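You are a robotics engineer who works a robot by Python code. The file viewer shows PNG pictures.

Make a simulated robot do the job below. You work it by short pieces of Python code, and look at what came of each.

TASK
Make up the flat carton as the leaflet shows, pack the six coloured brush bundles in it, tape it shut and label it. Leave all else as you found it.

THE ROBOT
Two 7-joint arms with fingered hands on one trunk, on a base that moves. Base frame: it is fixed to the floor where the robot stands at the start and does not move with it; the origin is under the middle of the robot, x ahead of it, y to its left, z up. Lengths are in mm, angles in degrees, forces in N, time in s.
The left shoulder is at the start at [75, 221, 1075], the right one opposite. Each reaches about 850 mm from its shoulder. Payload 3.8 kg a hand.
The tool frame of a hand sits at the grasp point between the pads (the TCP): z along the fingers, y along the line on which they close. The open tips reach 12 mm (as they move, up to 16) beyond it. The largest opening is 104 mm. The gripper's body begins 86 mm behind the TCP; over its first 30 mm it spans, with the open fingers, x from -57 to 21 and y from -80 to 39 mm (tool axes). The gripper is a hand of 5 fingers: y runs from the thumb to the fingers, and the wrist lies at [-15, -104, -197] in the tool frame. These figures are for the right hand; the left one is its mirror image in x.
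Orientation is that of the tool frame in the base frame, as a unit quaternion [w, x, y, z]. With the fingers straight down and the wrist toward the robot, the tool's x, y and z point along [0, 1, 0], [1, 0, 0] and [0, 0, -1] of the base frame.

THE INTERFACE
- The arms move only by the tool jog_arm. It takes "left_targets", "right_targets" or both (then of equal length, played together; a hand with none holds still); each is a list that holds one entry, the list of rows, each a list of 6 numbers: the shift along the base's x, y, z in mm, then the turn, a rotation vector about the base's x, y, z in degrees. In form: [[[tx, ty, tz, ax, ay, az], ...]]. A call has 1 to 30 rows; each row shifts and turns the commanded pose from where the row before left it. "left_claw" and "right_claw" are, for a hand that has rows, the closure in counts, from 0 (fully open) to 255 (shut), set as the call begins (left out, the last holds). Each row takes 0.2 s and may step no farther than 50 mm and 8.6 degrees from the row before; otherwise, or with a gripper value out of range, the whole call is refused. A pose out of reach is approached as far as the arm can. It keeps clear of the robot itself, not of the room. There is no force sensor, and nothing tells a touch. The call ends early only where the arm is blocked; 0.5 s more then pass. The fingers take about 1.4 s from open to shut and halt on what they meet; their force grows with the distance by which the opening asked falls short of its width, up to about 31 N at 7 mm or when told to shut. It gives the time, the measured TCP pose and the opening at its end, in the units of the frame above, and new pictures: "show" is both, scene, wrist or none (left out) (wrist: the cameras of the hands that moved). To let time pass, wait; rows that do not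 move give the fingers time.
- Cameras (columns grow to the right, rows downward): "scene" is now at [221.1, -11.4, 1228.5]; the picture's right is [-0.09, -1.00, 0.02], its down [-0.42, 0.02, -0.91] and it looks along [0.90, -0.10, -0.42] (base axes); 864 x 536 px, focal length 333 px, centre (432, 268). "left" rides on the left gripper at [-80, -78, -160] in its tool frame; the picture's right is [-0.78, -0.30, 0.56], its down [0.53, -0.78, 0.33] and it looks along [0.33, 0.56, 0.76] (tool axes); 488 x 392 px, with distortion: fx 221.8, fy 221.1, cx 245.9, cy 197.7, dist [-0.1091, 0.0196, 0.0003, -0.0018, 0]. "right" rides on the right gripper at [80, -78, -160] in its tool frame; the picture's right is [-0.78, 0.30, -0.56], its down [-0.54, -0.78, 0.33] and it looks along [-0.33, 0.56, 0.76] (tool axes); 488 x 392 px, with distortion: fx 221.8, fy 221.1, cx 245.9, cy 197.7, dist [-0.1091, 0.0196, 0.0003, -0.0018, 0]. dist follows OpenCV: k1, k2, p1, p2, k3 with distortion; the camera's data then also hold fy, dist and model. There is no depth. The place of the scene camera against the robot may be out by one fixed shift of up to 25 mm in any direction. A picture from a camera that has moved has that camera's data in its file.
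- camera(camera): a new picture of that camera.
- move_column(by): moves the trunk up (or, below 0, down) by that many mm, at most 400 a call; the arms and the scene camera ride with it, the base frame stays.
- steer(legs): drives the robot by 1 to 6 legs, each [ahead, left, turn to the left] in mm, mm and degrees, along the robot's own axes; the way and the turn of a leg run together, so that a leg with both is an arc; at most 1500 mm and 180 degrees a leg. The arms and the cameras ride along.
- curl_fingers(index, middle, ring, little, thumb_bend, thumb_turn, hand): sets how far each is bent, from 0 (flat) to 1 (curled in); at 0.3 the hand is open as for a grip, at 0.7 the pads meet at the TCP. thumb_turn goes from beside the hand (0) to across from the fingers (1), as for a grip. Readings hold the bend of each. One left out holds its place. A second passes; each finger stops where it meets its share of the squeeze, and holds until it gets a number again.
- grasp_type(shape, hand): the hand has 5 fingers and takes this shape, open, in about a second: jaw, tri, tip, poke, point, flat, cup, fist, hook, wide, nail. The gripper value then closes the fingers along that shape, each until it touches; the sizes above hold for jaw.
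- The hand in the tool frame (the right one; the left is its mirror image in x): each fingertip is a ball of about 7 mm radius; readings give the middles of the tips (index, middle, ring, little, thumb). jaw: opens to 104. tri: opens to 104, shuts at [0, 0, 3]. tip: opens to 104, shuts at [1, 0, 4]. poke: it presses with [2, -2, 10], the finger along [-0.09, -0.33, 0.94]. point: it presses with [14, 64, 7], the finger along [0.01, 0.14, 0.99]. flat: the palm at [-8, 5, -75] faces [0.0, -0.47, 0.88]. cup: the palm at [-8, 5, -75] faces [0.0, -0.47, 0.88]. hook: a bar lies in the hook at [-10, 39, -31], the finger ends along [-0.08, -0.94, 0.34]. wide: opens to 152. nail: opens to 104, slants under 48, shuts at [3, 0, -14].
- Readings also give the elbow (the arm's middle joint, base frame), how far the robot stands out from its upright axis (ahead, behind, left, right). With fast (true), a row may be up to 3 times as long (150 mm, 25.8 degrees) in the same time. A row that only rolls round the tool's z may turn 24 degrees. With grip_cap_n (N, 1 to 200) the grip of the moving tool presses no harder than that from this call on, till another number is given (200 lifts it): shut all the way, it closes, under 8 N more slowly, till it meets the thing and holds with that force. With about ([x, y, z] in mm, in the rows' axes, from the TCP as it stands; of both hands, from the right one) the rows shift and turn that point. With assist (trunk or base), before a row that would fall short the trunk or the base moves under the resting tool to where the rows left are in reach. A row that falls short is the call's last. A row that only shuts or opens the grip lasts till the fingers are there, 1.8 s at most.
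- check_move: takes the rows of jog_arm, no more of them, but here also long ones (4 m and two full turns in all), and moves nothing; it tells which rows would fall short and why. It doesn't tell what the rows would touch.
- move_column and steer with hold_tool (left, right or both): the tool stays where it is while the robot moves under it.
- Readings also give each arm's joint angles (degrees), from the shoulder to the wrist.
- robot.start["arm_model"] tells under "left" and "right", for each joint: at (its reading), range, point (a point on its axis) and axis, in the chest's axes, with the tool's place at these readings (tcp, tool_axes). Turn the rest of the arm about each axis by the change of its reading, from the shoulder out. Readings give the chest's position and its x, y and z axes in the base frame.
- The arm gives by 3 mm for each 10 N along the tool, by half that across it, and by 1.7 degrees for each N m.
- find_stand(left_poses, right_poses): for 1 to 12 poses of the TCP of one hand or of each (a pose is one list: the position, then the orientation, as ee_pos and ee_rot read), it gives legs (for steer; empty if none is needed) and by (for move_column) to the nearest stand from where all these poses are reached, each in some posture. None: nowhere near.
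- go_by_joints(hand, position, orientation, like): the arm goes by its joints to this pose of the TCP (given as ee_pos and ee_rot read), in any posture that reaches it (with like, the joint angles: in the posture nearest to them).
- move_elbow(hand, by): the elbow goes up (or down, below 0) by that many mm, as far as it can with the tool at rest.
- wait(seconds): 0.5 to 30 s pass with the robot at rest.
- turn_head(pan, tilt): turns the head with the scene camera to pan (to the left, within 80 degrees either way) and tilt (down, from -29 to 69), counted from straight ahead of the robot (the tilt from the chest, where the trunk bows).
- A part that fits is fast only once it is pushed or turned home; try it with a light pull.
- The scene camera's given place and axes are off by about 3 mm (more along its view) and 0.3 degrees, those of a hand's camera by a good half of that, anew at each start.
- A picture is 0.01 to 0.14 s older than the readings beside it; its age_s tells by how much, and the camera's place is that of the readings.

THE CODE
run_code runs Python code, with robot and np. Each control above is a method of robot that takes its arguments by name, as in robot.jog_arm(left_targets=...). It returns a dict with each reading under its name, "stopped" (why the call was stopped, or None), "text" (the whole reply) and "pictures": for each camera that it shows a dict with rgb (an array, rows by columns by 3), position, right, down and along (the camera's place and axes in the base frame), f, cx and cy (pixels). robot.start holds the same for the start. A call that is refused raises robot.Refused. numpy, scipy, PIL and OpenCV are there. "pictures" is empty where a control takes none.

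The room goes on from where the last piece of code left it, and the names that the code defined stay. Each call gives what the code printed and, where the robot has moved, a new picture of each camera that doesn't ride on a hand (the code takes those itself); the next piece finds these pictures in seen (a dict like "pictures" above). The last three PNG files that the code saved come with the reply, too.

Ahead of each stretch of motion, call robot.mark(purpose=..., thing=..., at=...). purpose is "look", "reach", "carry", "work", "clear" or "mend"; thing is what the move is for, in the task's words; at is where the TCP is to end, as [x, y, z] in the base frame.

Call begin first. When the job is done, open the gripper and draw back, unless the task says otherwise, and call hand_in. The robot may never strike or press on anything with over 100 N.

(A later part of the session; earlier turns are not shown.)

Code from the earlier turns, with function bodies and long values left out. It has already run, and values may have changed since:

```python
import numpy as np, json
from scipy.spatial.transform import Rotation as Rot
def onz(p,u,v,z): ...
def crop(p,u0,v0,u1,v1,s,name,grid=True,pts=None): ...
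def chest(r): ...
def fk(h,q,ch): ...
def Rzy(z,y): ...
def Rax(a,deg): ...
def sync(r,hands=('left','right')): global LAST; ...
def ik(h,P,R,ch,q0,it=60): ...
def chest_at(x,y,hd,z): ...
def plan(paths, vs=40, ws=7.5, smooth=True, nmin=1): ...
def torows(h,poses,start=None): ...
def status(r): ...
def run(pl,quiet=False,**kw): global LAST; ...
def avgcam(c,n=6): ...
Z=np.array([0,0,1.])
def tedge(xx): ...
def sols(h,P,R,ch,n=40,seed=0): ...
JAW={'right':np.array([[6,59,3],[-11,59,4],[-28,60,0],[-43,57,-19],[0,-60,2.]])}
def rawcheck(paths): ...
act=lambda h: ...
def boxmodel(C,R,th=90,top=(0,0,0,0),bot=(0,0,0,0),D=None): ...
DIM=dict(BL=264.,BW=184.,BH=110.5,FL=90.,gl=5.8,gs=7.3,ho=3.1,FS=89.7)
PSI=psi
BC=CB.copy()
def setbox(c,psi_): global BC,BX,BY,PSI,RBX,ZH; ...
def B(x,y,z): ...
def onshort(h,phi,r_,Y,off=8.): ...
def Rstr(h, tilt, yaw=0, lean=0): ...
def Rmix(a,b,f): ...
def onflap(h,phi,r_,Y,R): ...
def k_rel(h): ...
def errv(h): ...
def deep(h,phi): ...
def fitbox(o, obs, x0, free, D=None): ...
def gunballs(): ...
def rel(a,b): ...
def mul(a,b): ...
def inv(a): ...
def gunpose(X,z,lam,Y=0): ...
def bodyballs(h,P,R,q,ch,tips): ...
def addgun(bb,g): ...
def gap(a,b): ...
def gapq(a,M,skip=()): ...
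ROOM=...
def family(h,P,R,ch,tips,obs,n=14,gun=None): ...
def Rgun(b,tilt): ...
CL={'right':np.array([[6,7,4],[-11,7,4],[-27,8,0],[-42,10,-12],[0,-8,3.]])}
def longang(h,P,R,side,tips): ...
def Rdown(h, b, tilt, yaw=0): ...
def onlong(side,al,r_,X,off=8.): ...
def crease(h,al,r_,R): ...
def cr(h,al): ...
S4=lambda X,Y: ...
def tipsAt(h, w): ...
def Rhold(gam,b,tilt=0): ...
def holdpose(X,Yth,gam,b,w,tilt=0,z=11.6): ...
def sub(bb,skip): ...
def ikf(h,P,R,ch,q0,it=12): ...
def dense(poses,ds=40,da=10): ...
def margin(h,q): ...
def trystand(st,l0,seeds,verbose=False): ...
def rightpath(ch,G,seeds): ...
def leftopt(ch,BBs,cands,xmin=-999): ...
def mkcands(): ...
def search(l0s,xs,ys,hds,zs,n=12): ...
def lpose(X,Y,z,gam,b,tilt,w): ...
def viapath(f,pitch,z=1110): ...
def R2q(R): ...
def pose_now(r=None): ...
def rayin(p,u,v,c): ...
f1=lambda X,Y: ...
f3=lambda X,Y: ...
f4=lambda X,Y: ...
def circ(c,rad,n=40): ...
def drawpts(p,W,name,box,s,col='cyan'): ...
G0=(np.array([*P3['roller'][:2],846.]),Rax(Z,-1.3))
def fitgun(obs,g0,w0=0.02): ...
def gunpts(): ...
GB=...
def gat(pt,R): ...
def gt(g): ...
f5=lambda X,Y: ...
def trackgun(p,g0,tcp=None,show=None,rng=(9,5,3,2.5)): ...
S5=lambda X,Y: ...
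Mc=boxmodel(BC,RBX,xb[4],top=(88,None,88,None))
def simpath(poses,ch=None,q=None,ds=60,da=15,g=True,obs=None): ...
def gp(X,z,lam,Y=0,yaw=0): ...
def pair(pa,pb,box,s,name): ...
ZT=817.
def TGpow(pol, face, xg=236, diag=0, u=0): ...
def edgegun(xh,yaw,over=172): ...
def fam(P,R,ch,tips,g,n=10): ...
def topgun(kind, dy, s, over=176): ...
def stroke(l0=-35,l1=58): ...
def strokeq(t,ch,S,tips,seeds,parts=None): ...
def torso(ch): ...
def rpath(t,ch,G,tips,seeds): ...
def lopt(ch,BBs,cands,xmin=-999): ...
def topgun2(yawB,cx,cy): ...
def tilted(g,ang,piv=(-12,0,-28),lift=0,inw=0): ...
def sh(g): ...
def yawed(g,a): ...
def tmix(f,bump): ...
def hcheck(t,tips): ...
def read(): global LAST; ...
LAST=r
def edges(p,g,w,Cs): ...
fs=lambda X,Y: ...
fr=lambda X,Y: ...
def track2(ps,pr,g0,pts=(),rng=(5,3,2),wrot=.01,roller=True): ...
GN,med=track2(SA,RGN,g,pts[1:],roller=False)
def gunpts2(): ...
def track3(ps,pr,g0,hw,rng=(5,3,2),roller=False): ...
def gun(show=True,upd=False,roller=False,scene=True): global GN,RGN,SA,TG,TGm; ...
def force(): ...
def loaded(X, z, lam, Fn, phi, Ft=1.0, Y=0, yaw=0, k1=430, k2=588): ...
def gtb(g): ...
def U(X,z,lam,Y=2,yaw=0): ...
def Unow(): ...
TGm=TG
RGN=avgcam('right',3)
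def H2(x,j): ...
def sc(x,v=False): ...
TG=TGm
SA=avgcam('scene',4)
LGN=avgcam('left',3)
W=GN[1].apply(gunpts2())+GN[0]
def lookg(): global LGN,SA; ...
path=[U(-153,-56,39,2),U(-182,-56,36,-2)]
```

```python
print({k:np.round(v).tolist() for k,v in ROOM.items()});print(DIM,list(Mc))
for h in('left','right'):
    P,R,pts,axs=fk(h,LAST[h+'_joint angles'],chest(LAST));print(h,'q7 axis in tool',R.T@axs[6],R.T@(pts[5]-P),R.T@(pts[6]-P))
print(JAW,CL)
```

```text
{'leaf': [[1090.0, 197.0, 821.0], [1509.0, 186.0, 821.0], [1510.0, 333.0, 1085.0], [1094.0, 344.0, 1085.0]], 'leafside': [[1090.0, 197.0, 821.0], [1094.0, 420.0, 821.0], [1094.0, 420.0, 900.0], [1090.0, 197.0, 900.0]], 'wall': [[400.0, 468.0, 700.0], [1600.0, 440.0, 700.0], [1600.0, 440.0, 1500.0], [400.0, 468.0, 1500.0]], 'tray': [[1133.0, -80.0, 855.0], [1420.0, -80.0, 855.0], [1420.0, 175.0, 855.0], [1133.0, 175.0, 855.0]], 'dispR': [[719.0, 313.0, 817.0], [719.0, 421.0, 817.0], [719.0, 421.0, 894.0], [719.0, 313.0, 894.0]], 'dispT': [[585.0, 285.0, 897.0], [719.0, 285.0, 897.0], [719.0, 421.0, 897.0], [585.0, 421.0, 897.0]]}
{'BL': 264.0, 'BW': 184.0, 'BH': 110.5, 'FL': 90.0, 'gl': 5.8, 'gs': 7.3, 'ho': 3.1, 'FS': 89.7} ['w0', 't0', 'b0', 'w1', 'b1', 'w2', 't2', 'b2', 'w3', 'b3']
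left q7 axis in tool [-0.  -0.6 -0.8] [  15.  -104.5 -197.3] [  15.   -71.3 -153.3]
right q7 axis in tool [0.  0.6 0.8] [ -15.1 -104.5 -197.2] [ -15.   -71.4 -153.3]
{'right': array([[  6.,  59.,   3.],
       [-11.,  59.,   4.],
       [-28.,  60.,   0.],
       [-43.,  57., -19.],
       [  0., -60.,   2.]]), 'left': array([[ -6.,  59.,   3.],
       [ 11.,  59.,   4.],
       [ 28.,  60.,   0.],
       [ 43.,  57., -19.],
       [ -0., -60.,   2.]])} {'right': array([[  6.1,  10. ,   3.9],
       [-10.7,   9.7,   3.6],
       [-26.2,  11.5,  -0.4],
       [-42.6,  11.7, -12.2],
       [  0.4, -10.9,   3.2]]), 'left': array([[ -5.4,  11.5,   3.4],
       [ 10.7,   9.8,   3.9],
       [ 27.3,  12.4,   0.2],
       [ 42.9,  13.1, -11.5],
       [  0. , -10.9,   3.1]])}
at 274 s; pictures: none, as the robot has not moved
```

```python
TG=TGm
print(LAST['text'][-900:])
# refit the carton
SA=avgcam('scene',6);crop(SA,350,180,580,390,6,'c.png')
PK=np.array([[2.6,.3,3.4],[-11,-10,-45],[-27,-10,-48],[-42,-8,-52],[0,-45,-30.]])
TL=tipsAt('left',25)
def flipposes(A0,psi0,A1,psi1,phi0,ss,zl=1010,off=141.,tauR=10,azR=60,bL=0):
    out=[]
    for s in ss:
        rot=180*np.clip((s-.08)/.84,0,1);k=np.clip((s-.05)/.8,0,1);psi=psi0+(psi1-psi0)*k
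        A=A0+(A1-A0)*k;A[2]=np.interp(s,[0,.12,.5,.85,1],[A0[2],zl-8,zl,A1[2]+55,A1[2]])
        Rb=Rax(Z,psi);X=Rb.apply([1,0,0]);ph=np.radians(phi0+rot)
        th=Rb.apply([0,-np.cos(ph),np.sin(ph)])
        RL=Rzy(X,-th)*Rax([0,1,0],bL);PL=A-X*off-RL.apply((TL[4]+(TL[0]+TL[1])/2)/2)
        az=np.radians(azR);th=Rb.apply([0,-np.cos(az),np.sin(az)])
        RR=Rzy(-X,-th)*Rax([1,0,0],tauR);PR=A+X*off-RR.apply(PK[0])
        out.append(((PL,RL),(PR,RR),A,psi,rot))
    return out
A0=B(-3,0,1-68);print(A0)
ss=np.linspace(0,1,13)
def evalstand(st,FP,v=False):
    ch_=chest_at(*st);o=[]
    for h,i,T,seeds in(('left',0,TL,[[40,30,-40,90,-40,30,100],[40,30,-40,90,40,-30,-100],[40,30,-40,90,40,-30,0],[40,30,-40,90,-40,30,-100],[40,30,-40,90,40,-30,100],[40,30,-40,90,-40,30,0]]),('right',1,PK,[[50,40,-50,90,0,-50,0],[50,40,-50,90,0,-50,90],[50,40,-50,90,0,-50,-90],[50,40,-50,90,0,50,90]])):
        best=None
        for q in seeds:
            Q=[];mg=99
            for j,f in enumerate(FP):
                q,e=ikf(h,*f[i],ch_,q,40 if j==0 else 15)
                if e>1: mg=-1;break
                mg=min(mg,margin(h,q).min(),q[3]-20);Q.append(q)
            if mg>0 and(best is None or mg>best[0]): best=(mg,Q)
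        if best is None: return None
        o.append(best)
    return o
res=[]
for phi0 in(-70,-50):
  FP=flipposes(A0,PSI,np.array([810,0,886.]),20,phi0,ss)
  for st in[(x,y,hd,z) for x,y,hd in[(771,-533,88),(800,-460,90),(850,-450,95),(880,-450,105),(920,-460,110),(780,-430,90)] for z in(1296,1220,1150)]:
    o=evalstand(st,FP)
    print(phi0,st,None if o is None else(round(o[0][0]),round(o[1][0]),o[0][1][0].round().astype(int),o[0][1][-1].round().astype(int),o[1][1][0].round().astype(int)))
```

```text
5, 23.7, -12.2], [0.3, -23.8, 2.9]]
left_joint angles: [53.2, 35.5, -50.4, 72.7, -66.0, 66.6, 145.1]
left_elbow: [408.8, -296.6, 1157.5]
right_ee_pos: [622.5, -124.1, 1197.6]
right_ee_rot: [0.807, -0.379, 0.329, 0.312]
right_gripper_width: 68.5
right_shape: fingers
right_bend: [0.99, 0.99, 0.98, 0.93, 0.22, 1.0]
right_fingertips: [[5.8, -5.0, -55.4], [-9.1, -8.3, -55.3], [-21.1, -13.9, -58.5], [-28.2, -19.6, -52.7], [-12.2, -67.5, -3.3]]
right_joint angles: [40.6, -3.2, -83.2, 104.5, -54.8, -79.5, -55.8]
right_elbow: [954.3, -338.1, 1074.9]
right joints allow a turn about the tool's z of: [120.0, -30.0]
trunk travel left (down, up): [-368.0, 89.0]
robot x, y, heading: [771.4, -532.5, 88.1]
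stands out: [600.0, 354.0, 450.0, 344.0]
chest position: [771.6, -559.1, 1298.7]
chest axes: [[0.0331, 0.9992, -0.0214], [-0.9995, 0.0331, 0.0001], [0.0008, 0.0213, 0.9998]]
head pan, tilt: [0.0, 45.0]
[830.8 -16.6 952.7]
-70 (771, -533, 88, 1296) None
-70 (771, -533, 88, 1220) None
-70 (771, -533, 88, 1150) None
-70 (800, -460, 90, 1296) None
-70 (800, -460, 90, 1220) None
-70 (800, -460, 90, 1150) None
-70 (850, -450, 95, 1296) None
-70 (850, -450, 95, 1220) None
-70 (850, -450, 95, 1150) None
-70 (880, -450, 105, 1296) (25, 20, array([  3,  33, -40,  77,   7,  70,  49]), array([ 42,  45, -68,  74, 123, -62, 104]), array([  45,   35,  -45,   40,  -59,   91, -145]))
-70 (880, -450, 105, 1220) (10, 29, array([-12,  22, -13, 100, -20,  60,  70]), array([ 56,  58, -76,  93, 128, -58, 113]), array([  45,   49,  -44,   66,  -53,   86, -131]))
-70 (880, -450, 105, 1150) None
-70 (920, -460, 110, 1296) (18, 26, array([  3,  18, -20,  68, -20,  75,  69]), array([ 56,  38, -85,  59, 136, -67,  95]), array([ 42,  39, -45,  46, 124, -86,  38]))
-70 (920, -460, 110, 1220) (18, 34, array([ 26,  51, -65,  93,  31,  66,  40]), array([  77,   50, -101,   81,  145,  -60,  101]), array([  42,   52,  -42,   70,  -51,   81, -129]))
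-70 (920, -460, 110, 1150) (7, 37, array([ -2,  37, -19, 110,  -6,  50,  69]), array([ 55,  54, -57,  94, 120, -72, 122]), array([  46,   62,  -41,   84,  -45,   78, -121]))
-70 (780, -430, 90, 1296) None
-70 (780, -430, 90, 1220) None
-70 (780, -430, 90, 1150) None
-50 (771, -533, 88, 1296) None
-50 (771, -533, 88, 1220) None
-50 (771, -533, 88, 1150) None
-50 (800, -460, 90, 1296) None
-50 (800, -460, 90, 1220) None
-50 (800, -460, 90, 1150) None
-50 (850, -450, 95, 1296) None
-50 (850, -450, 95, 1220) None
-50 (850, -450, 95, 1150) None
-50 (880, -450, 105, 1296) (22, 20, array([ -4,  35, -38,  86,  14,  57,  58]), array([ 35,  32, -45,  60, 110, -87, 119]), array([  45,   35,  -45,   40,  -59,   91, -145]))
-50 (880, -450, 105, 1220) (8, 29, array([-18,  23, -13, 107, -17,  46,  82]), array([ 47,  49, -61,  82, 126, -77, 127]), array([  45,   49,  -44,   66,  -53,   86, -131]))
-50 (880, -450, 105, 1150) None
-50 (920, -460, 110, 1296) (14, 26, array([  5,  35, -42,  79,  13,  59,  65]), array([ 62,  27, -98,  40, 150, -84, 102]), array([ 42,  39, -45,  46, 124, -86,  38]))
-50 (920, -460, 110, 1220) (16, 34, array([  14,   52,  -54,  101, -145,  -52, -129]), array([  84,   41, -115,   68,  -18,   73,  -73]), array([  42,   52,  -42,   70,  -51,   81, -129]))
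-50 (920, -460, 110, 1150) (5, 37, array([ -9,  39, -17, 118,  -1,  36,  79]), array([ 52,  45, -48,  84, 121, -89, 136]), array([  46,   62,  -41,   84,  -45,   78, -121]))
-50 (780, -430, 90, 1296) None
-50 (780, -430, 90, 1220) None
-50 (780, -430, 90, 1150) None
at 274 s; pictures: c.png
```

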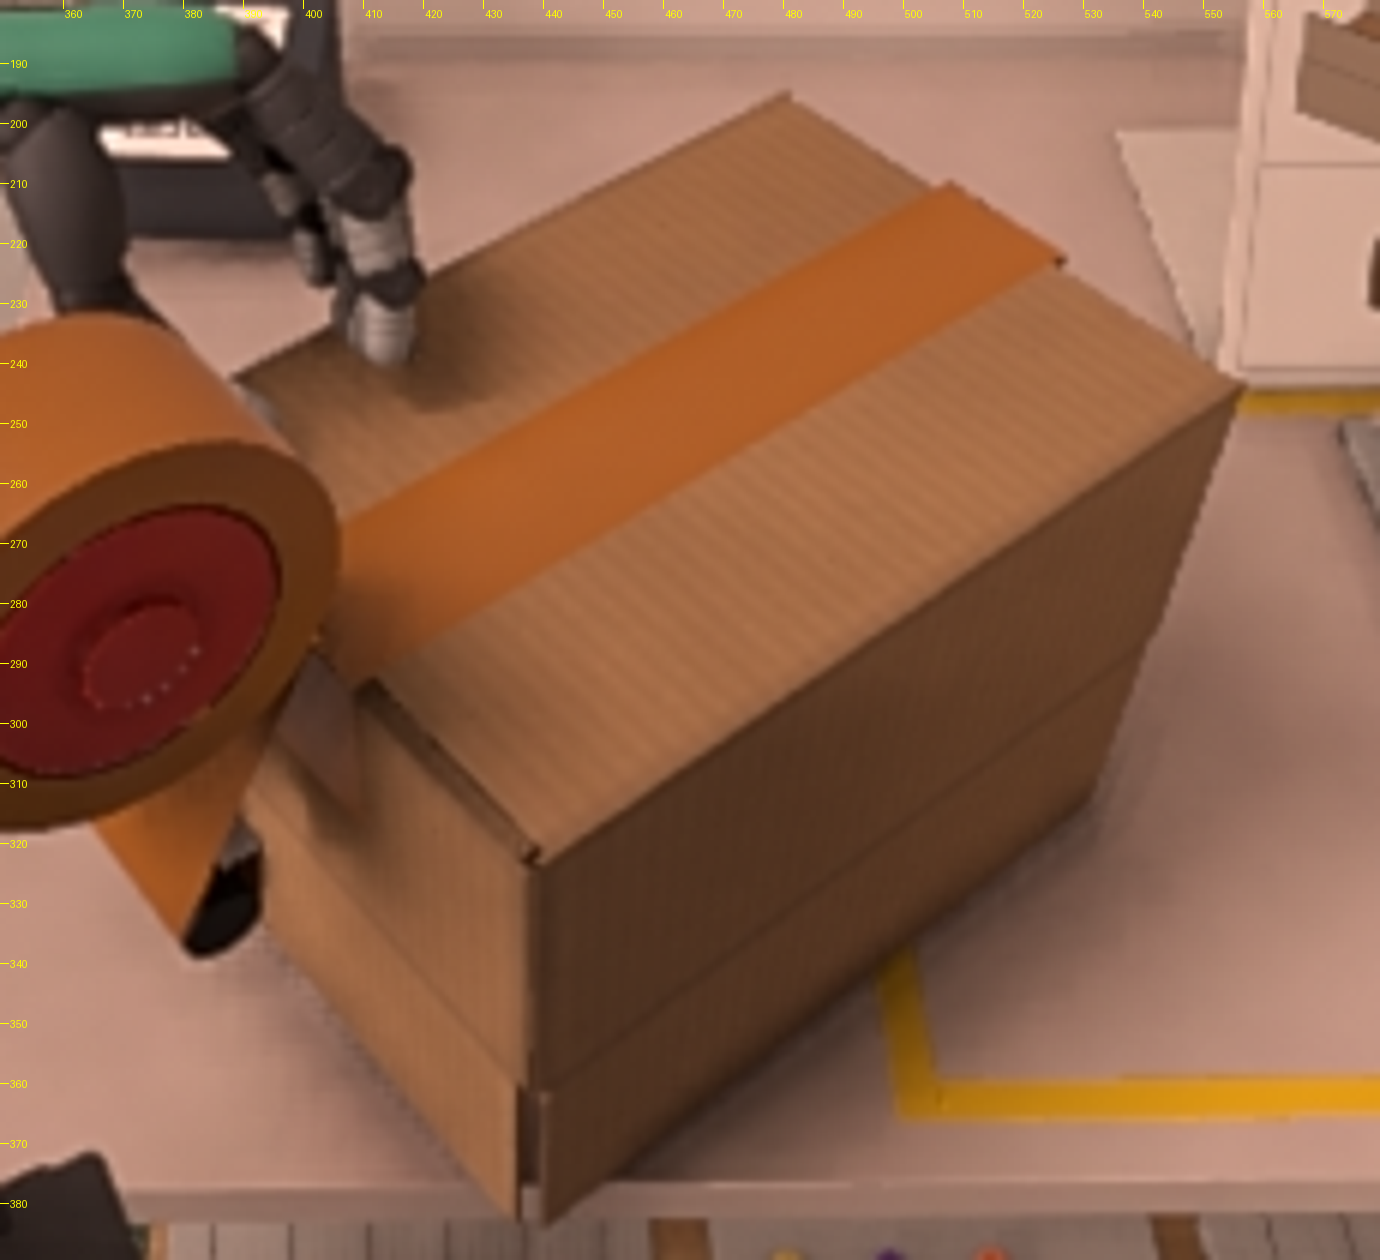

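```python
ch=chest(LAST);qR=np.array(LAST['right_joint angles']);qL=np.array(LAST['left_joint angles'])
print('G0',G0[0],G0[1].as_matrix().round(2)); print(GB[0].round(),GB[1],GB[2])
for yaw in(0,-15,15):
    gE=edgegun(1075,yaw);P,R=gt(gE);S=sols('right',P,R,ch,24);print(yaw,gE[0],P.round(),R.as_matrix().round(2).tolist());print(S[::3].round().astype(int))
print(TG[0],TG[1].as_matrix().round(3));t_=TGpow(1,[0,-1,0],xg=238);print(t_[0],t_[1].as_matrix().round(3),np.degrees((TG[1]*t_[1].inv()).as_rotvec()))
```

```text
G0 [731.8 381.3 846. ] [[ 1.  0.  0.]
 [-0.  1.  0.]
 [ 0.  0.  1.]]
[[   0.    0.  -14.]
 [   0.    0.    0.]
 [   0.    0.   14.]
 [  11.  -26.  -22.]
 [  11.  -26.    0.]
 [  11.  -26.   22.]
 [ 149.  -62.  -12.]
 [ 143.  -41.  -12.]
 [ 128.  -26.  -12.]
 [ 107.  -20.  -12.]
 [  86.  -26.  -12.]
 [  71.  -41.  -12.]
 [  65.  -62.  -12.]
 [  71.  -83.  -12.]
 [  86.  -99.  -12.]
 [ 107. -104.  -12.]
 [ 128.  -99.  -12.]
 [ 143.  -83.  -12.]
 [ 149.  -62.   12.]
 [ 143.  -41.   12.]
 [ 128.  -26.   12.]
 [ 107.  -20.   12.]
 [  86.  -26.   12.]
 [  71.  -41.   12.]
 [  65.  -62.   12.]
 [  71.  -83.   12.]
 [  86.  -99.   12.]
 [ 107. -104.   12.]
 [ 128.  -99.   12.]
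 [ 143.  -83.   12.]
 [ 182.  -36.    0.]
 [ 198.  -36.    0.]
 [ 215.  -36.    0.]
 [ 231.  -36.    0.]
 [ 247.  -36.    0.]
 [ 264.  -36.    0.]
 [ 280.  -36.    0.]
 [ 178.  -72.  -26.]
 [ 178.  -20.  -26.]
 [  50.  -30.  -26.]] [12. 12. 12.  2.  2.  2. 13. 13. 13. 13. 13. 13. 13. 13. 13. 13. 13. 13. 13. 13. 13. 13. 13. 13. 13. 13. 13. 13. 13. 13. 17. 17. 17. 17. 17. 17. 17.  4.  4.  4.] ['roller', 'roller', 'roller', 'blade', 'blade', 'blade', 'roll', 'roll', 'roll', 'roll', 'roll', 'roll', 'roll', 'roll', 'roll', 'roll', 'roll', 'roll', 'roll', 'roll', 'roll', 'roll', 'roll', 'roll', 'roll', 'roll', 'roll', 'roll', 'roll', 'roll', 'handle', 'handle', 'handle', 'handle', 'handle', 'handle', 'handle', 'plate', 'plate', 'plate']
0 [1111.    10.9  846. ] [1015. -214.  810.] [[-0.09, 0.5, -0.86], [0.99, 0.17, -0.01], [0.14, -0.85, -0.51]]
[[  -4   -9   29  102   17 -100   54  962 -525 1006]
 [   5  -21   42  102    2 -103   40  909 -483 1021]
 [ -14   29    1  102 -128   80  -97 1137 -570 1045]
 [   1   64  -36  102 -104   51  -82 1248 -511 1153]
 [  18   70  -58  102  -98   43  -79 1261 -485 1183]
 [  29   72  -72  102   85  -39  101 1264 -471 1197]
 [  84  -21  138  102  -63  -67  -15  917 -249 1243]
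 [  89  -15  145  102  112   61  162  944 -240 1264]]
-15 [1154.3   -4.2  846. ] [1004. -196.  810.] [[0.17, 0.52, -0.84], [0.98, 0.03, 0.22], [0.14, -0.85, -0.51]]
[[ -10   -6   22  106 -158   92 -106  972 -556 1007]
 [  -2  -21   35  106    8  -96   59  906 -513 1018]
 [ -17   28    0  106   47  -74  100 1127 -583 1043]
 [  -3   61  -33  106 -116   48  -60 1242 -523 1141]
 [  16   69  -58  106 -111   38  -54 1259 -488 1179]
 [  27   71  -71  106 -109   35  -52 1263 -474 1193]]
15 [1065.3   14.4  846. ] [1031. -227.  810.] [[-0.34, 0.44, -0.83], [0.93, 0.29, -0.23], [0.14, -0.85, -0.51]]
[[  -2   -2   27   97   21 -105   43  998 -516 1005]
 [  13  -21   49   97   -7 -107   21  913 -447 1028]
 [ -10   36   -3   97 -121   82 -110 1165 -549 1060]
 [   5   63  -37   97  -99   58 -101 1247 -502 1151]
 [  27   70  -66   97   91  -48   80 1261 -470 1190]
 [  47   71  -90   97  -83   42 -101 1264 -449 1213]
 [  80  -21  131   97  110   71  158  919 -253 1225]]
[224.5 -95.5 -36.1] [[-1.  -0.2  0. ]
 [-0.1  0.5 -0.9]
 [ 0.1 -0.9 -0.5]]
[224.  -93.5 -30.9] [[-1.   0.   0. ]
 [ 0.   0.5 -0.9]
 [-0.  -0.9 -0.5]] [2.2 8.3 5.1]
at 274 s; pictures: none, as the robot has not moved
```

```python
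gE=edgegun(1078,0);PE,RE=gt(gE)
Mc=boxmodel(BC-BX*3,RBX,top=(90,None,90,None),bot=(0,0,0,0))
BENCH={'bench':np.array([[557,tedge(557),ZT-1.5],[1900,tedge(1900),ZT-1.5],[1935,430,ZT-1.5],[572,465,ZT-1.5]])}
def simR(poses,q,ch,bL=None,ds=60,da=15,t=None,tips=None,gunon=True,h='right',pr=True,extra=None):
    t=t or TG;worst=[]
    for P,R in dense(poses,ds,da):
        q,e=ikf(h,P,R,ch,q,30);bb=bodyballs(h,P,R,q,ch,tips)
        if gunon: bb=addgun(bb,mul((P,R),inv(t)))
        if pr: print(P.round(),q.round().astype(int),round(e,1),gapq(bb,Mc),gapq(bb,{**ROOM,**BENCH}),gap(bb,bL) if bL else '',gap(sub(bb,['upper']),torso(ch))[0],gap(bb,extra) if extra else '')
    return q
bL=bodyballs('left',*act('left'),qL,ch,None)
W1=gt(gp(-190,-15,33));W2=gt(gp(-170,50,15));W3=gt(gp(-70,85,0))
Wm=(np.array([985,-60,1210.]),Rmix(W3[1],RE,.45));W5=(PE+[15,-10,150],Rmix(W3[1],RE,.93));W6=(PE+[0,0,45],RE)
print(np.degrees((RE*W3[1].inv()).as_rotvec()))
q=simR([act('right'),W1,W2,W3,Wm,W5,W6,(PE,RE)],qR,ch,bL)
```

```text
[  34.2 -107.   107. ]
[ 622. -124. 1198.] [ 41  -3 -83 104 -55 -79 -55] 0.0 (32, 'roll', 'w3') (128, 'roller', 'bench') (45, 'roll', 'th') 76 
[ 623. -120. 1245.] [ 43  -6 -79 108 -49 -80 -63] 0.0 (37, 'blade', 'w3') (176, 'roller', 'bench') (30, 'plate', 'cam') 78 
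[ 662.  -92. 1278.] [ 43  -4 -69 114 -41 -80 -64] 0.1 (34, 'roller', 'w3') (205, 'roller', 'bench') (33, 'plate', 'cam') 95 
[ 702.  -64. 1311.] [ 44  -3 -58 118 -31 -80 -66] 0.1 (48, 'roller', 'w3') (241, 'roller', 'bench') (44, 'roll', 'cam') 113 
[ 745.  -33. 1317.] [ 44   0 -50 120 -23 -78 -67] 0.0 (44, 'roller', 't0') (251, 'roller', 'bench') (44, 'roller', 'th') 123 
[ 789.   -2. 1323.] [ 44   4 -41 120 -13 -75 -69] 0.0 (55, 'roller', 't0') (258, 'upper', 'bench') (42, 'blade', 'f0') 139 
[ 833.   29. 1329.] [ 45   6 -33 118  -4 -73 -70] 0.0 (68, 'roller', 't0') (261, 'upper', 'bench') (37, 'roller', 'f0') 153 
[ 864.   11. 1305.] [ 38  20 -29 127  12 -64 -82] 0.0 (34, 'roller', 't0') (241, 'roller', 'bench') (95, 'roller', 'f0') 173 
[ 894.   -6. 1282.] [ 31  37 -23 131  31 -52 -95] 0.0 (9, 'roller', 't0') (216, 'roller', 'bench') (168, 'plate', 'f0') 207 
[ 924.  -24. 1258.] [  24   56  -19  132   54  -37 -113] 0.0 (28, 'roller', 't0') (195, 'roller', 'tray') (215, 'plate', 'f0') 237 
[ 955.  -42. 1234.] [  20   77  -20  129   93  -22 -151] 0.0 (70, 'plate', 'w0') (162, 'roller', 'tray') (251, 'f1', 'f0') 264 
[ 985.  -60. 1210.] [ -9 109  -4 124  15  20 -71] 0.2 (110, 'plate', 'w0') (153, 'roller', 'tray') (284, 'f1', 'f0') 286 
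[ 993.  -87. 1168.] [ -8 110 -11 122   7  27 -78] 0.2 (117, 'roll', 'w0') (138, 'roller', 'tray') (292, 'plate', 'f0') 291 
[1001. -115. 1127.] [-10 111 -15 121   0  32 -85] 0.1 (100, 'roll', 'w0') (127, 'roller', 'tray') (299, 'th', 'f0') 295 
[1009. -142. 1085.] [-13 112 -16 120  -8  34 -92] 0.1 (83, 'roll', 'w0') (118, 'roller', 'tray') (296, 'th', 'f0') 277 
[1017. -169. 1043.] [-18 114 -16 119 -15  33 -98] 0.1 (73, 'roll', 'w0') (110, 'roller', 'tray') (301, 'th', 'f0') 263 
[1025. -196. 1002.] [ -24  116  -16  120  -23   30 -104] 0.1 (73, 'roll', 'w0') (101, 'roller', 'tray') (301, 'roll', 'f0') 256 
[1033. -224.  960.] [ -31  119  -14  121  -31   23 -107] 0.1 (78, 'roll', 'w0') (90, 'roller', 'tray') (300, 'roll', 'f0') 251 
[1026. -219.  907.] [ -51  121    0  116  -36   17 -106] 0.2 (62, 'roll', 'w0') (50, 'roller', 'tray') (293, 'roll', 'f0') 261 
[1018. -214.  855.] [-51 106   2 119 -85  21 -72] 45.3 (45, 'roll', 'w0') (16, 'roller', 'tray') (295, 'roll', 'f0') 264 
[1018. -214.  810.] [-51 113  -6 119 -89   7 -67] 81.9 (46, 'roll', 'b0') (-1, 'plate', 'bench') (318, 'roll', 'f0') 265
at 274 s; pictures: none, as the robot has not moved
```

```python
def simJ(q0,q1,ch,n=10,bL=None,h='right',gunon=True,tips=None,extra=None):
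    for s in np.linspace(0,1,n+1):
        q=q0+(q1-q0)*s;P,Rm,_,_=fk(h,q,ch);R=Rot.from_matrix(Rm);bb=bodyballs(h,P,R,q,ch,tips)
        if gunon: g=mul((P,R),inv(TG));bb=addgun(bb,g)
        print(P.round(),g[0].round() if gunon else '',q.round().astype(int),gapq(bb,Mc),gapq(bb,{**ROOM,**BENCH}),gap(bb,bL)[0] if bL else '',gap(sub(bb,['upper']),torso(ch))[0],gap(bb,extra) if extra else '')
q3=simR([act('right'),W1,W2,W3],qR,ch,pr=False)
for like in([5,64,-40,110,76,-51,98],[5,64,-40,110,-104,51,-82]):
    q1,e=ik('right',PE+[0,0,110],RE,ch,like);print(q1.round(),e)
    simJ(q3,q1,ch,10,bL)
```

```text
[  5.  82. -35. 118.  87. -51. 106.] 0.0008901465541550003
[ 833.   29. 1329.] [ 776.  -56. 1105.] [ 45   6 -33 118  -4 -73 -70] (68, 'roller', 't0') (261, 'upper', 'bench') 37 153 
[ 844.   34. 1252.] [ 734.  -93. 1070.] [ 41  14 -33 118   5 -71 -53] (34, 'roller', 't0') (241, 'roller', 'bench') 38 160 
[ 856.   24. 1177.] [ 702. -130. 1061.] [ 37  21 -33 118  14 -69 -35] (28, 'roll', 't0') (232, 'roller', 'bench') 43 172 
[ 870.    2. 1110.] [ 683. -154. 1075.] [ 33  29 -33 118  23 -67 -17] (-1, 'roll', 't0') (207, 'roll', 'bench') 62 186 
[ 886.  -29. 1052.] [ 680. -156. 1102.] [ 29  36 -34 118  32 -64   0] (-13, 'roll', 't0') (194, 'roll', 'bench') 79 201 
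[ 903.  -66. 1007.] [ 698. -130. 1128.] [ 25  44 -34 118  42 -62  18] (-13, 'roll', 't0') (175, 'th', 'bench') 78 214 
[ 921. -103.  974.] [ 739.  -84. 1139.] [ 21  52 -34 118  51 -60  36] (-14, 'roll', 'w0') (152, 'th', 'bench') 60 228 
[ 941. -138.  952.] [ 804.  -29. 1125.] [ 17  59 -34 118  60 -58  53] (-14, 'roll', 'w0') (150, 'th', 'bench') 50 241 
[ 964. -168.  937.] [ 893.   16. 1085.] [ 13  67 -35 118  69 -56  71] (-14, 'roll', 't0') (132, 'f3', 'bench') 123 254 
[ 989. -193.  927.] [1000.   33. 1024.] [  9  74 -35 118  78 -54  89] (-8, 'roll', 'w0') (118, 'f1', 'bench') 190 249 
[1018. -214.  920.] [1114.   11.  956.] [  5  82 -35 118  87 -51 106] (45, 'roll', 'w0') (76, 'roller', 'tray') 271 256 
[  5.  82. -35. 118. -93.  51. -74.] 0.0009092232658051303
[ 833.   29. 1329.] [ 776.  -56. 1105.] [ 45   6 -33 118  -4 -73 -70] (68, 'roller', 't0') (261, 'upper', 'bench') 37 153 
[ 879.   46. 1334.] [ 846.   11. 1092.] [ 41  14 -33 118 -13 -61 -71] (54, 'roller', 't0') (260, 'upper', 'bench') 75 160 
[ 910.   48. 1339.] [ 920.   58. 1092.] [ 37  21 -33 118 -22 -48 -71] (54, 'roller', 't0') (261, 'roller', 'bench') 155 172 
[ 922.   40. 1337.] [ 986.   88. 1104.] [ 33  29 -33 118 -31 -36 -71] (85, 'roller', 't0') (238, 'roller', 'leaf') 211 186 
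[ 915.   26. 1321.] [1035.  104. 1120.] [ 29  37 -34 118 -40 -23 -72] (131, 'roller', 'w1') (215, 'roller', 'leaf') 204 201 
[ 899.    6. 1286.] [1063.  110. 1133.] [ 25  44 -34 118 -48 -11 -72] (146, 'cuff', 't0') (209, 'roller', 'leaf') 180 214 
[ 883.  -19. 1228.] [1072.  108. 1133.] [ 21  52 -34 118 -57   2 -72] (119, 'palm', 't0') (209, 'roller', 'leaf') 158 228 
[ 879.  -53. 1152.] [1070.   99. 1113.] [ 17  59 -34 118 -66  14 -73] (62, 'f2', 't0') (207, 'roller', 'leaf') 169 241 
[ 898.  -96. 1065.] [1069.   81. 1072.] [ 13  67 -35 118 -75  26 -73] (22, 'roll', 't0') (185, 'roller', 'leafside') 179 254 
[ 944. -151.  983.] [1081.   52. 1016.] [  9  74 -35 118 -84  39 -73] (-11, 'roll', 't0') (144, 'f1', 'bench') 202 265 
[1018. -214.  920.] [1114.   11.  956.] [  5  82 -35 118 -93  51 -74] (45, 'roll', 'w0') (76, 'roller', 'tray') 271 256
at 274 s; pictures: none, as the robot has not moved
```

```python
for d,yw in(([70,20,170],0),([90,40,150],-10)):
    Rw=Rax(Z,yw)*RE
    q1,e=ik('right',PE+d,Rw,ch,[10,70,-45,115,-95,50,-75]);print(q1.round(),e)
    simJ(q3,q1,ch,10,bL)
    simR([(PE+d,Rw),(PE+[15,5,60],RE),(PE,RE)],q1,ch,ds=50)
```

```text
[ 17.  93. -41. 113. -73.  55. -88.] 0.0010902958786001243
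[ 833.   29. 1329.] [ 776.  -56. 1105.] [ 45   6 -33 118  -4 -73 -70] (68, 'roller', 't0') (261, 'upper', 'bench') 37 153 
[ 877.   49. 1336.] [ 852.   13. 1093.] [ 42  15 -33 117 -11 -60 -72] (56, 'roller', 't0') (262, 'upper', 'bench') 81 167 
[ 907.   55. 1342.] [ 933.   63. 1096.] [ 40  24 -34 117 -18 -47 -74] (58, 'roller', 't0') (266, 'roller', 'bench') 168 186 
[ 921.   51. 1340.] [1005.   96. 1112.] [ 37  32 -35 116 -25 -35 -76] (105, 'roller', 'w1') (227, 'roller', 'leaf') 221 205 
[ 922.   40. 1325.] [1061.  115. 1135.] [ 34  41 -36 116 -32 -22 -77] (161, 'roller', 'w1') (205, 'roller', 'leaf') 211 226 
[ 916.   24. 1290.] [1096.  124. 1155.] [ 31  50 -37 115 -39  -9 -79] (158, 'cuff', 't0') (203, 'roller', 'leaf') 194 244 
[ 914.    2. 1237.] [1114.  125. 1163.] [ 28  58 -37 115 -45   4 -81] (130, 'palm', 't0') (205, 'roller', 'leaf') 185 261 
[ 924.  -30. 1168.] [1120.  119. 1152.] [ 26  67 -38 114 -52  16 -83] (82, 'f2', 't0') (204, 'roller', 'leaf') 208 276 
[ 956.  -72. 1094.] [1127.  104. 1119.] [ 23  76 -39 114 -59  29 -84] (67, 'plate', 't0') (202, 'roller', 'leaf') 231 291 
[1011. -127. 1026.] [1145.   75. 1071.] [ 20  85 -40 113 -66  42 -86] (49, 'roll', 't0') (166, 'plate', 'tray') 260 301 
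[1088. -194.  980.] [1184.   31. 1016.] [ 17  93 -41 113 -73  55 -88] (87, 'roll', 'w0') (129, 'plate', 'tray') 322 294 
[1088. -194.  980.] [ 17  93 -41 113 -73  55 -88] 0.0 (87, 'roll', 'w0') (130, 'plate', 'tray')  294 
[1070. -199.  943.] [ 15  88 -42 113 -80  52 -85] 0.0 (73, 'roll', 'w0') (93, 'plate', 'tray')  285 
[1052. -204.  907.] [ 14  83 -44 112 -87  50 -82] 0.0 (61, 'roll', 'w0') (58, 'plate', 'tray')  281 
[1033. -209.  870.] [ 12  77 -47 109 -93  48 -80] 0.0 (53, 'roll', 'b0') (24, 'roller', 'tray')  274 
[1026. -211.  840.] [ 12  73 -48 106 -97  47 -80] 0.0 (50, 'roll', 'b0') (0, 'roller', 'tray')  270 
[1018. -214.  810.] [  11   68  -50  102 -100   45  -81] 0.0 (46, 'roll', 'b0') (-1, 'plate', 'bench')  260 
[ 15.  92. -41. 110. -75.  50. -81.] 0.0007504515388547479
[ 833.   29. 1329.] [ 776.  -56. 1105.] [ 45   6 -33 118  -4 -73 -70] (68, 'roller', 't0') (261, 'upper', 'bench') 37 153 
[ 878.   50. 1331.] [ 851.   11. 1089.] [ 42  15 -34 117 -11 -61 -71] (51, 'roller', 't0') (259, 'roller', 'bench') 79 166 
[ 910.   59. 1331.] [ 930.   60. 1085.] [ 39  23 -34 116 -18 -48 -72] (48, 'roller', 't0') (255, 'roller', 'bench') 165 184 
[ 928.   58. 1326.] [1004.   93. 1094.] [ 36  32 -35 115 -25 -36 -73] (89, 'roller', 'w1') (221, 'roller', 'leaf') 215 203 
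[ 933.   50. 1307.] [1064.  112. 1108.] [ 33  40 -36 115 -32 -24 -74] (146, 'roller', 'w1') (194, 'roller', 'leaf') 205 222 
[ 931.   37. 1272.] [1107.  121. 1121.] [ 30  49 -37 114 -40 -12 -76] (144, 'cuff', 't0') (189, 'roller', 'leaf') 189 241 
[ 931.   17. 1218.] [1133.  122. 1125.] [ 27  58 -38 113 -47   1 -77] (114, 'palm', 't0') (188, 'roller', 'leaf') 185 260 
[ 943.  -12. 1150.] [1151.  117. 1113.] [ 24  66 -39 112 -54  13 -78] (66, 'f2', 't0') (187, 'roller', 'leaf') 211 276 
[ 976.  -53. 1076.] [1168.  101. 1083.] [ 21  75 -39 111 -61  25 -79] (58, 'plate', 't0') (186, 'roller', 'leaf') 234 291 
[1031. -107. 1008.] [1196.   74. 1041.] [ 18  83 -40 110 -68  38 -80] (62, 'roll', 'w0') (140, 'plate', 'tray') 282 303 
[1108. -174.  960.] [1242.   31.  996.] [ 15  92 -41 110 -75  50 -81] (121, 'roll', 'w0') (109, 'plate', 'tray') 361 308 
[1108. -174.  960.] [ 15  92 -41 110 -75  50 -81] 0.0 (121, 'roll', 'w0') (110, 'plate', 'tray')  308 
[1083. -185.  930.] [ 14  87 -42 110 -81  49 -80] 0.0 (95, 'roll', 'w0') (80, 'plate', 'tray')  305 
[1058. -197.  900.] [ 13  82 -44 110 -87  48 -80] 0.0 (69, 'roll', 'w0') (50, 'plate', 'tray')  293 
[1033. -209.  870.] [ 12  77 -46 109 -93  48 -80] 0.0 (53, 'roll', 'b0') (24, 'roller', 'tray')  274 
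[1026. -211.  840.] [ 11  73 -48 106 -97  47 -80] 0.0 (50, 'roll', 'b0') (0, 'roller', 'tray')  270 
[1018. -214.  810.] [  11   68  -50  102 -100   45  -81] 0.0 (46, 'roll', 'b0') (-1, 'plate', 'bench')  260
at 274 s; pictures: none, as the robot has not moved
```

```python
print('tray',[onz(SA,*uv,ZT+8).round() for uv in[(610,333),(573,249),(747,333)]],'edge',[onz(SA,*uv,ZT).round() for uv in[(560,377),(640,376)]])
W3=gt(gp(-60,90,0))
robot.mark(purpose='carry',thing='tape gun',at=PE.tolist())
print(rawcheck({'right':[W1,W2,W3]}))
r=run(plan({'right':[W1,W2,W3]},vs=35,ws=6))
qn=np.array(LAST['right_joint angles'])
q1,e=ik('right',PE+[70,20,170],RE,ch,[10,70,-45,115,-95,50,-75]);simJ(qn,q1,chest(LAST),10,bL)
```

```text
tray [array([1133.,  -74.,  825.]), array([1139.,  175.,  825.]), array([1413.,  -84.,  825.])] edge [array([1006., -160.,  817.]), array([1157., -164.,  817.])]
every row is in reach

t 277.1 stopped: None
  left [ 722.2  -21.  1041.8] err [0.7 0.6 8.7] [ 0.2 -0.2  0. ] w 28.5 bend [0.6, 0.59, 0.59, 0.59, 0.6, 1.0] q [ 53  36 -50  73 -66  66 145] elb [ 406. -295. 1156.]
  right [ 842.5   35.9 1332.9] err [ 1.2  0.8 -1.3] [ 0.4 -0.  -0. ] w 68.4 bend [0.99, 0.99, 0.98, 0.94, 0.22, 1.0] q [ 57  22 -44 117   4 -72 -53] elb [1093. -286. 1157.]
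[ 844.   37. 1332.] [ 787.  -47. 1107.] [ 57  22 -44 117   4 -72 -53] (71, 'roller', 't0') (278, 'roller', 'bench') 37 176 
[ 884.   57. 1339.] [ 858.   18. 1097.] [ 53  29 -43 117  -3 -59 -57] (59, 'roller', 't0') (267, 'roller', 'bench') 87 215 
[ 915.   64. 1342.] [ 934.   66. 1096.] [ 49  37 -43 117 -11 -47 -60] (58, 'roller', 't0') (265, 'roller', 'bench') 170 236 
[ 933.   61. 1337.] [1007.   97. 1105.] [ 45  44 -43 116 -19 -34 -64] (101, 'roller', 'w1') (222, 'roller', 'leaf') 229 245 
[ 939.   50. 1319.] [1068.  115. 1119.] [ 41  51 -43 116 -27 -21 -67] (155, 'roller', 'w1') (197, 'roller', 'leaf') 225 255 
[ 937.   33. 1284.] [1112.  123. 1135.] [ 37  58 -42 115 -34  -9 -71] (167, 'roll', 't0') (194, 'roller', 'leaf') 210 266 
[ 937.    9. 1232.] [1137.  123. 1142.] [ 33  65 -42 115 -42   4 -74] (134, 'palm', 't0') (197, 'roller', 'leaf') 205 276 
[ 946.  -24. 1166.] [1147.  116. 1135.] [ 29  72 -42 114 -50  17 -78] (87, 'f1', 't0') (199, 'roller', 'leaf') 227 287 
[ 973.  -68. 1094.] [1152.  100. 1110.] [ 25  79 -41 114 -58  29 -81] (75, 'plate', 't0') (200, 'roller', 'leaf') 242 297 
[1020. -125. 1027.] [1161.   74. 1067.] [ 21  86 -41 113 -65  42 -85] (55, 'roll', 'w0') (164, 'plate', 'tray') 272 302 
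[1087. -193.  978.] [1183.   32. 1014.] [ 17  93 -41 113 -73  55 -88] (86, 'roll', 'w0') (128, 'plate', 'tray') 321 294
at 277 s; pictures: scene
```

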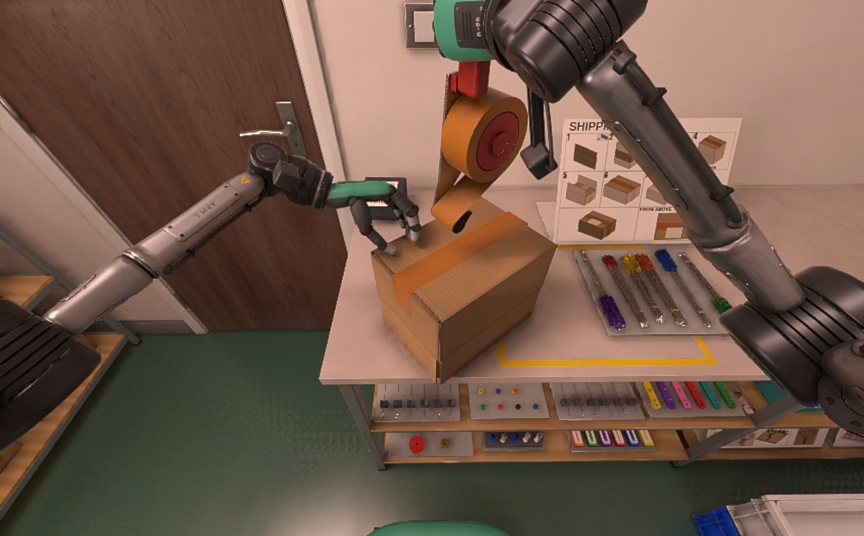

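```python
r=robot.go_by_joints(hand='right',position=(PE+[70,20,170]).tolist(),orientation=R2q(RE),like=q1.tolist());sync(r,['right']);status(r)
gun(scene=False,show=False)
SA=avgcam('scene',4);W=GN[1].apply(gunpts2())+GN[0]
print(GN[0],np.degrees((GN[1]*gE[1].inv()).as_rotvec()))
drawpts(SA,W,'g.png',(480,60,864,400),3);drawpts(RGN,W,'g2.png',(0,0,488,392),2)
```

```text
Traceback (most recent call last):
  File "code220", line 1, in <module>
    r=robot.go_by_joints(hand='right',position=(PE+[70,20,170]).tolist(),orientation=R2q(RE),like=q1.tolist());sync(r,['right']);status(r)
Refused: it found no way there; nothing moved
at 277 s; pictures: scene
```

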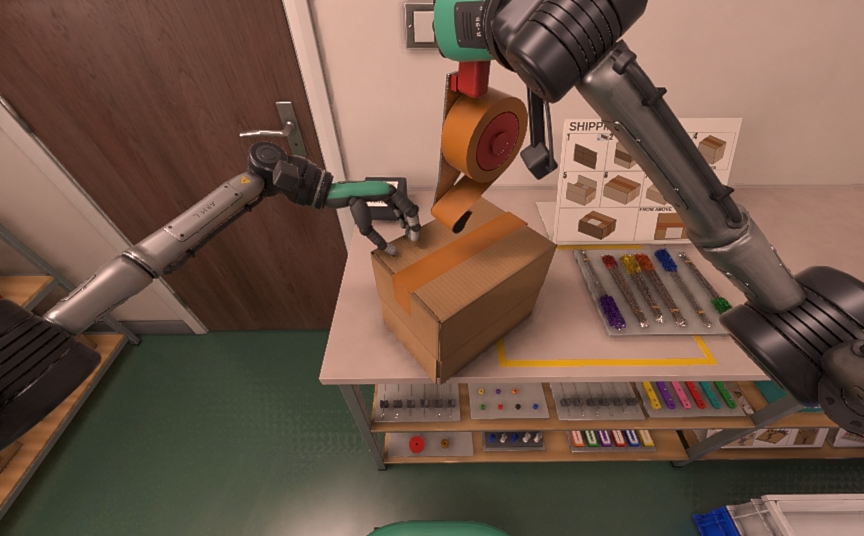

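```python
ch=chest(LAST)
def jrows(h,q0,q1,ch,n):
    out=[]
    for s in np.linspace(0,1,n+1)[1:]:
        P,Rm,_,_=fk(h,q0+(q1-q0)*s,ch);out.append((P,Rot.from_matrix(Rm)))
    return out
JR=jrows('right',qn,q1,ch,26)
rr=robot.check_move(right_targets=[torows('right',JR+[(PE+[15,5,60],RE),(PE,RE)])]);print(rr['text'][:900])
print(robot.find_stand(right_poses=[list(PE)+R2q(RE)])['text'][:300])
```

```text
every row is in reach
right fingertips at the last pose, as now bent (base frame): [[1065.0, -210.0, 842.0], [1064.0, -224.0, 843.0], [1066.0, -237.0, 848.0], [1059.0, -245.0, 849.0], [990.0, -238.0, 865.0]]
legs: []
by: 0.0
at 277 s; pictures: scene
```

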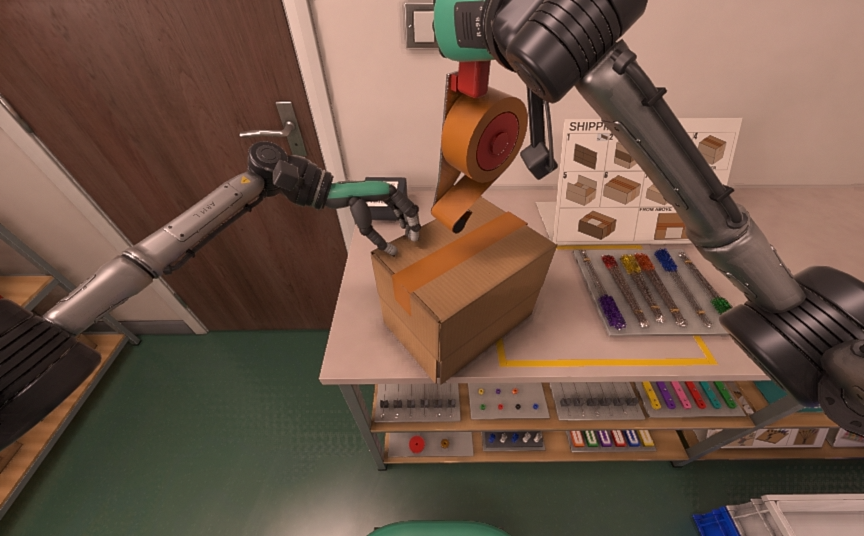

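```python
r=run(plan({'right':JR[1::2]+[(PE+[25,8,80],RE)]},vs=40,ws=7))
gun(scene=False,show=False)
SA=avgcam('scene',4);W=GN[1].apply(gunpts2())+GN[0]
print(GN[0],np.degrees((GN[1]*gE[1].inv()).as_rotvec()))
drawpts(SA,W,'g.png',(480,120,864,460),3);drawpts(RGN,W,'g2.png',(0,0,488,392),2)
```

```text
t 283.8 stopped: None
  left [ 721.5  -21.  1041. ] err [-0.   0.6  7.9] [ 0.1 -0.1  0. ] w 31.0 bend [0.6, 0.59, 0.59, 0.59, 0.57, 1.0] q [ 53  36 -50  73 -66  66 145] elb [ 410. -297. 1159.]
  right [1043.7 -206.2  886.7] err [ 0.2 -0.5 -3.2] [-0.8 -0.   0.1] w 65.4 bend [0.99, 0.99, 0.98, 0.95, 0.35, 1.0] q [ 18  81 -51 110 -89  49 -81] elb [1278. -497. 1234.]
gun med 0.84 TG [ 224.6 -102.9  -31.5] drot vs TG [-11.7   0.5   1.4]
 roller in B [ 271.2 -153.5  -85.7] cmd [ 268.7 -149.7  -93.7] lean 88.0 axis dX -8.7 dZ 78.2 deg bend [0.99, 0.99, 0.98, 0.95, 0.35, 1.0]
[1143.2   17.2  934. ] [ -1.3 -11.8  -1.2]
at 284 s; pictures: scene, g.png, g2.png
```

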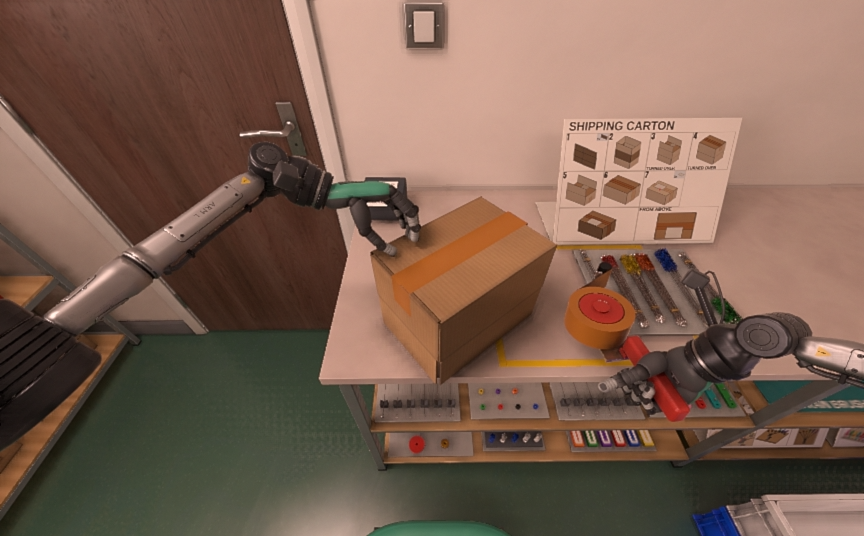

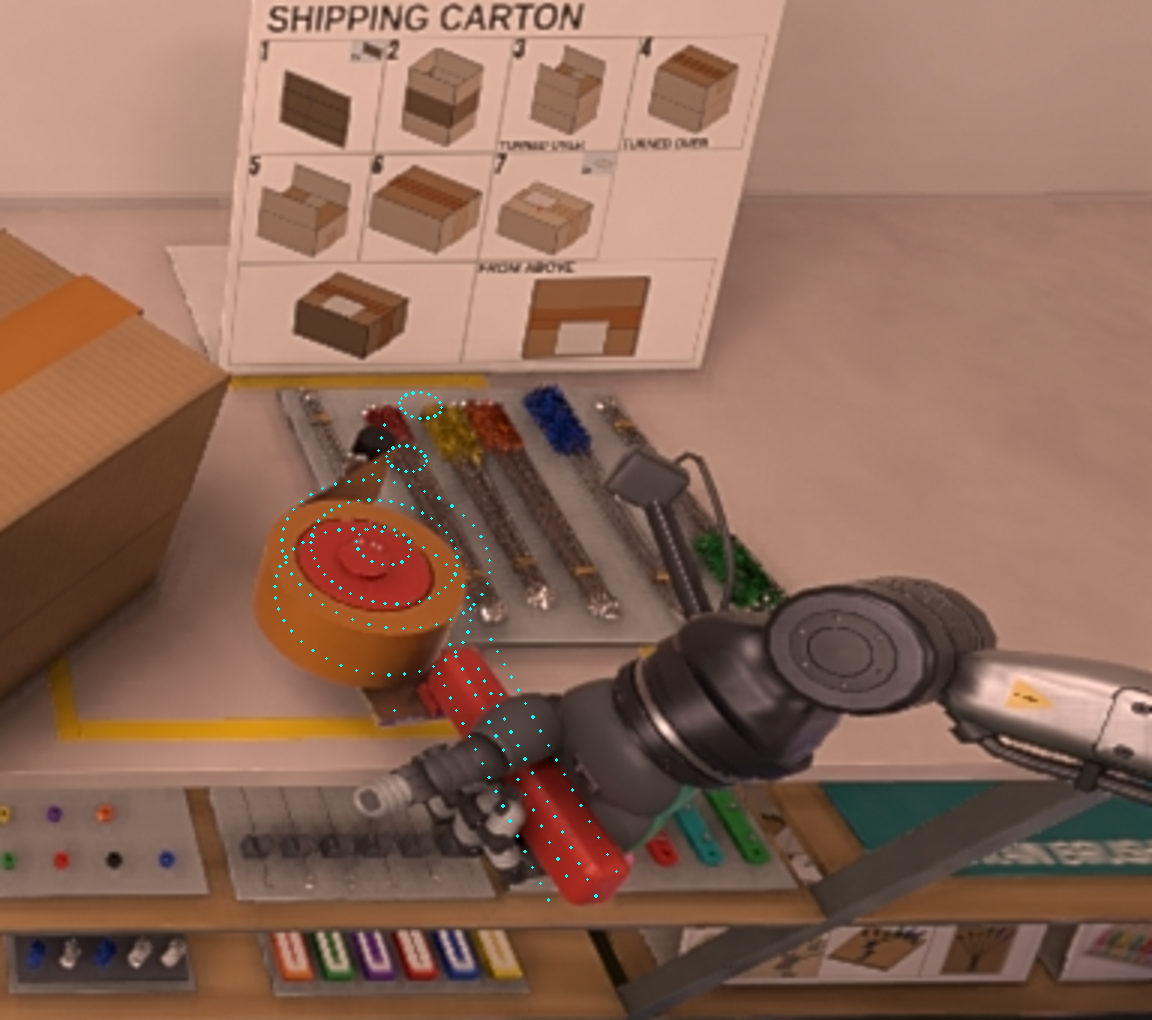

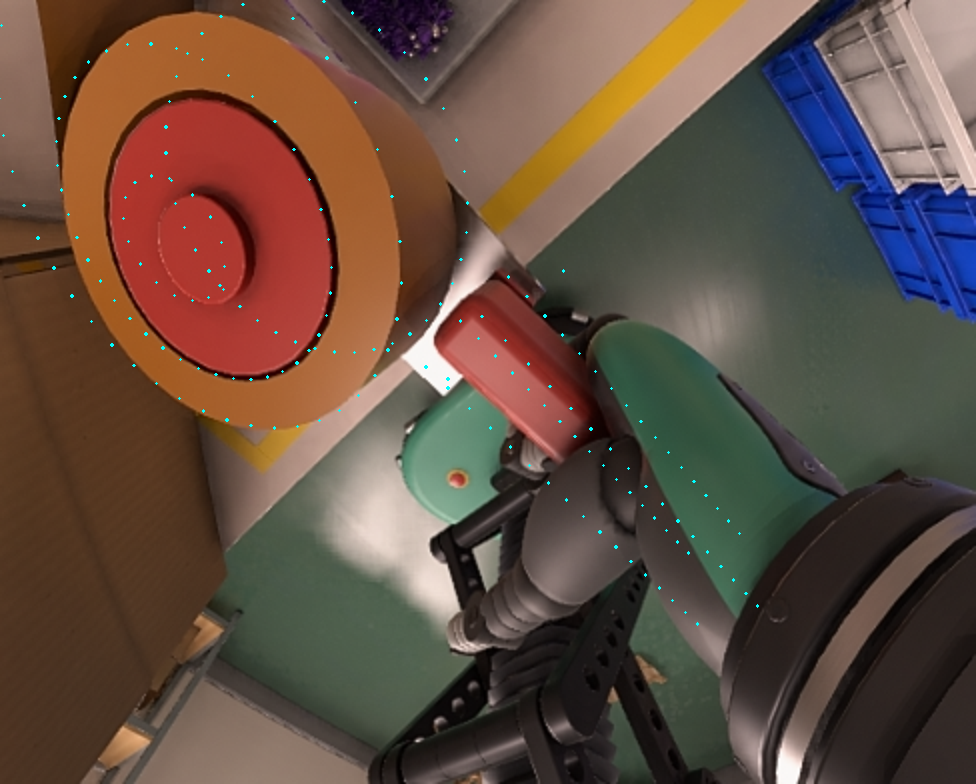

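```python
a=act('right');g0=mul(a,inv(TG))
obs=[('roller',SA,604,266.3),('hub',SA,600.3,304),('plate',SA,605.7,361.3),('hub',RGN,101.5,124),('plate',RGN,222,197),('plateF',RGN,273,146)]
g1=fitgun(obs,g0)
g2,med=track2(SA,RGN,g1,pts=obs,rng=(2,1.5,1.5),roller=True);print(med)
for g in(g0,g1,g2): print(g[0],np.degrees((g[1]*gE[1].inv()).as_rotvec()),g[1].apply([238,-38,0])+g[0])
W=g2[1].apply(gunpts2())+g2[0]
drawpts(SA,W,'g.png',(540,240,720,430),6);drawpts(RGN,W,'g2.png',(0,0,330,280),3)
```

```text
gun fit dx [ -7.8  -2.3 -24.7  -9.   -7.2   1.2] res 2.79
0.36355913077667995
[1138.8   19.   919.8] [-0.8 -0.   0.1] [1101.3 -219.1  923. ]
[1131.    16.7  895. ] [-9.8 -7.3  1.2] [1095.8 -219.   930.8]
[1126.4   19.   897.3] [-7.7 -3.2  3.3] [1101.3 -218.7  927.7]
at 284 s; pictures: g.png, g2.png
```

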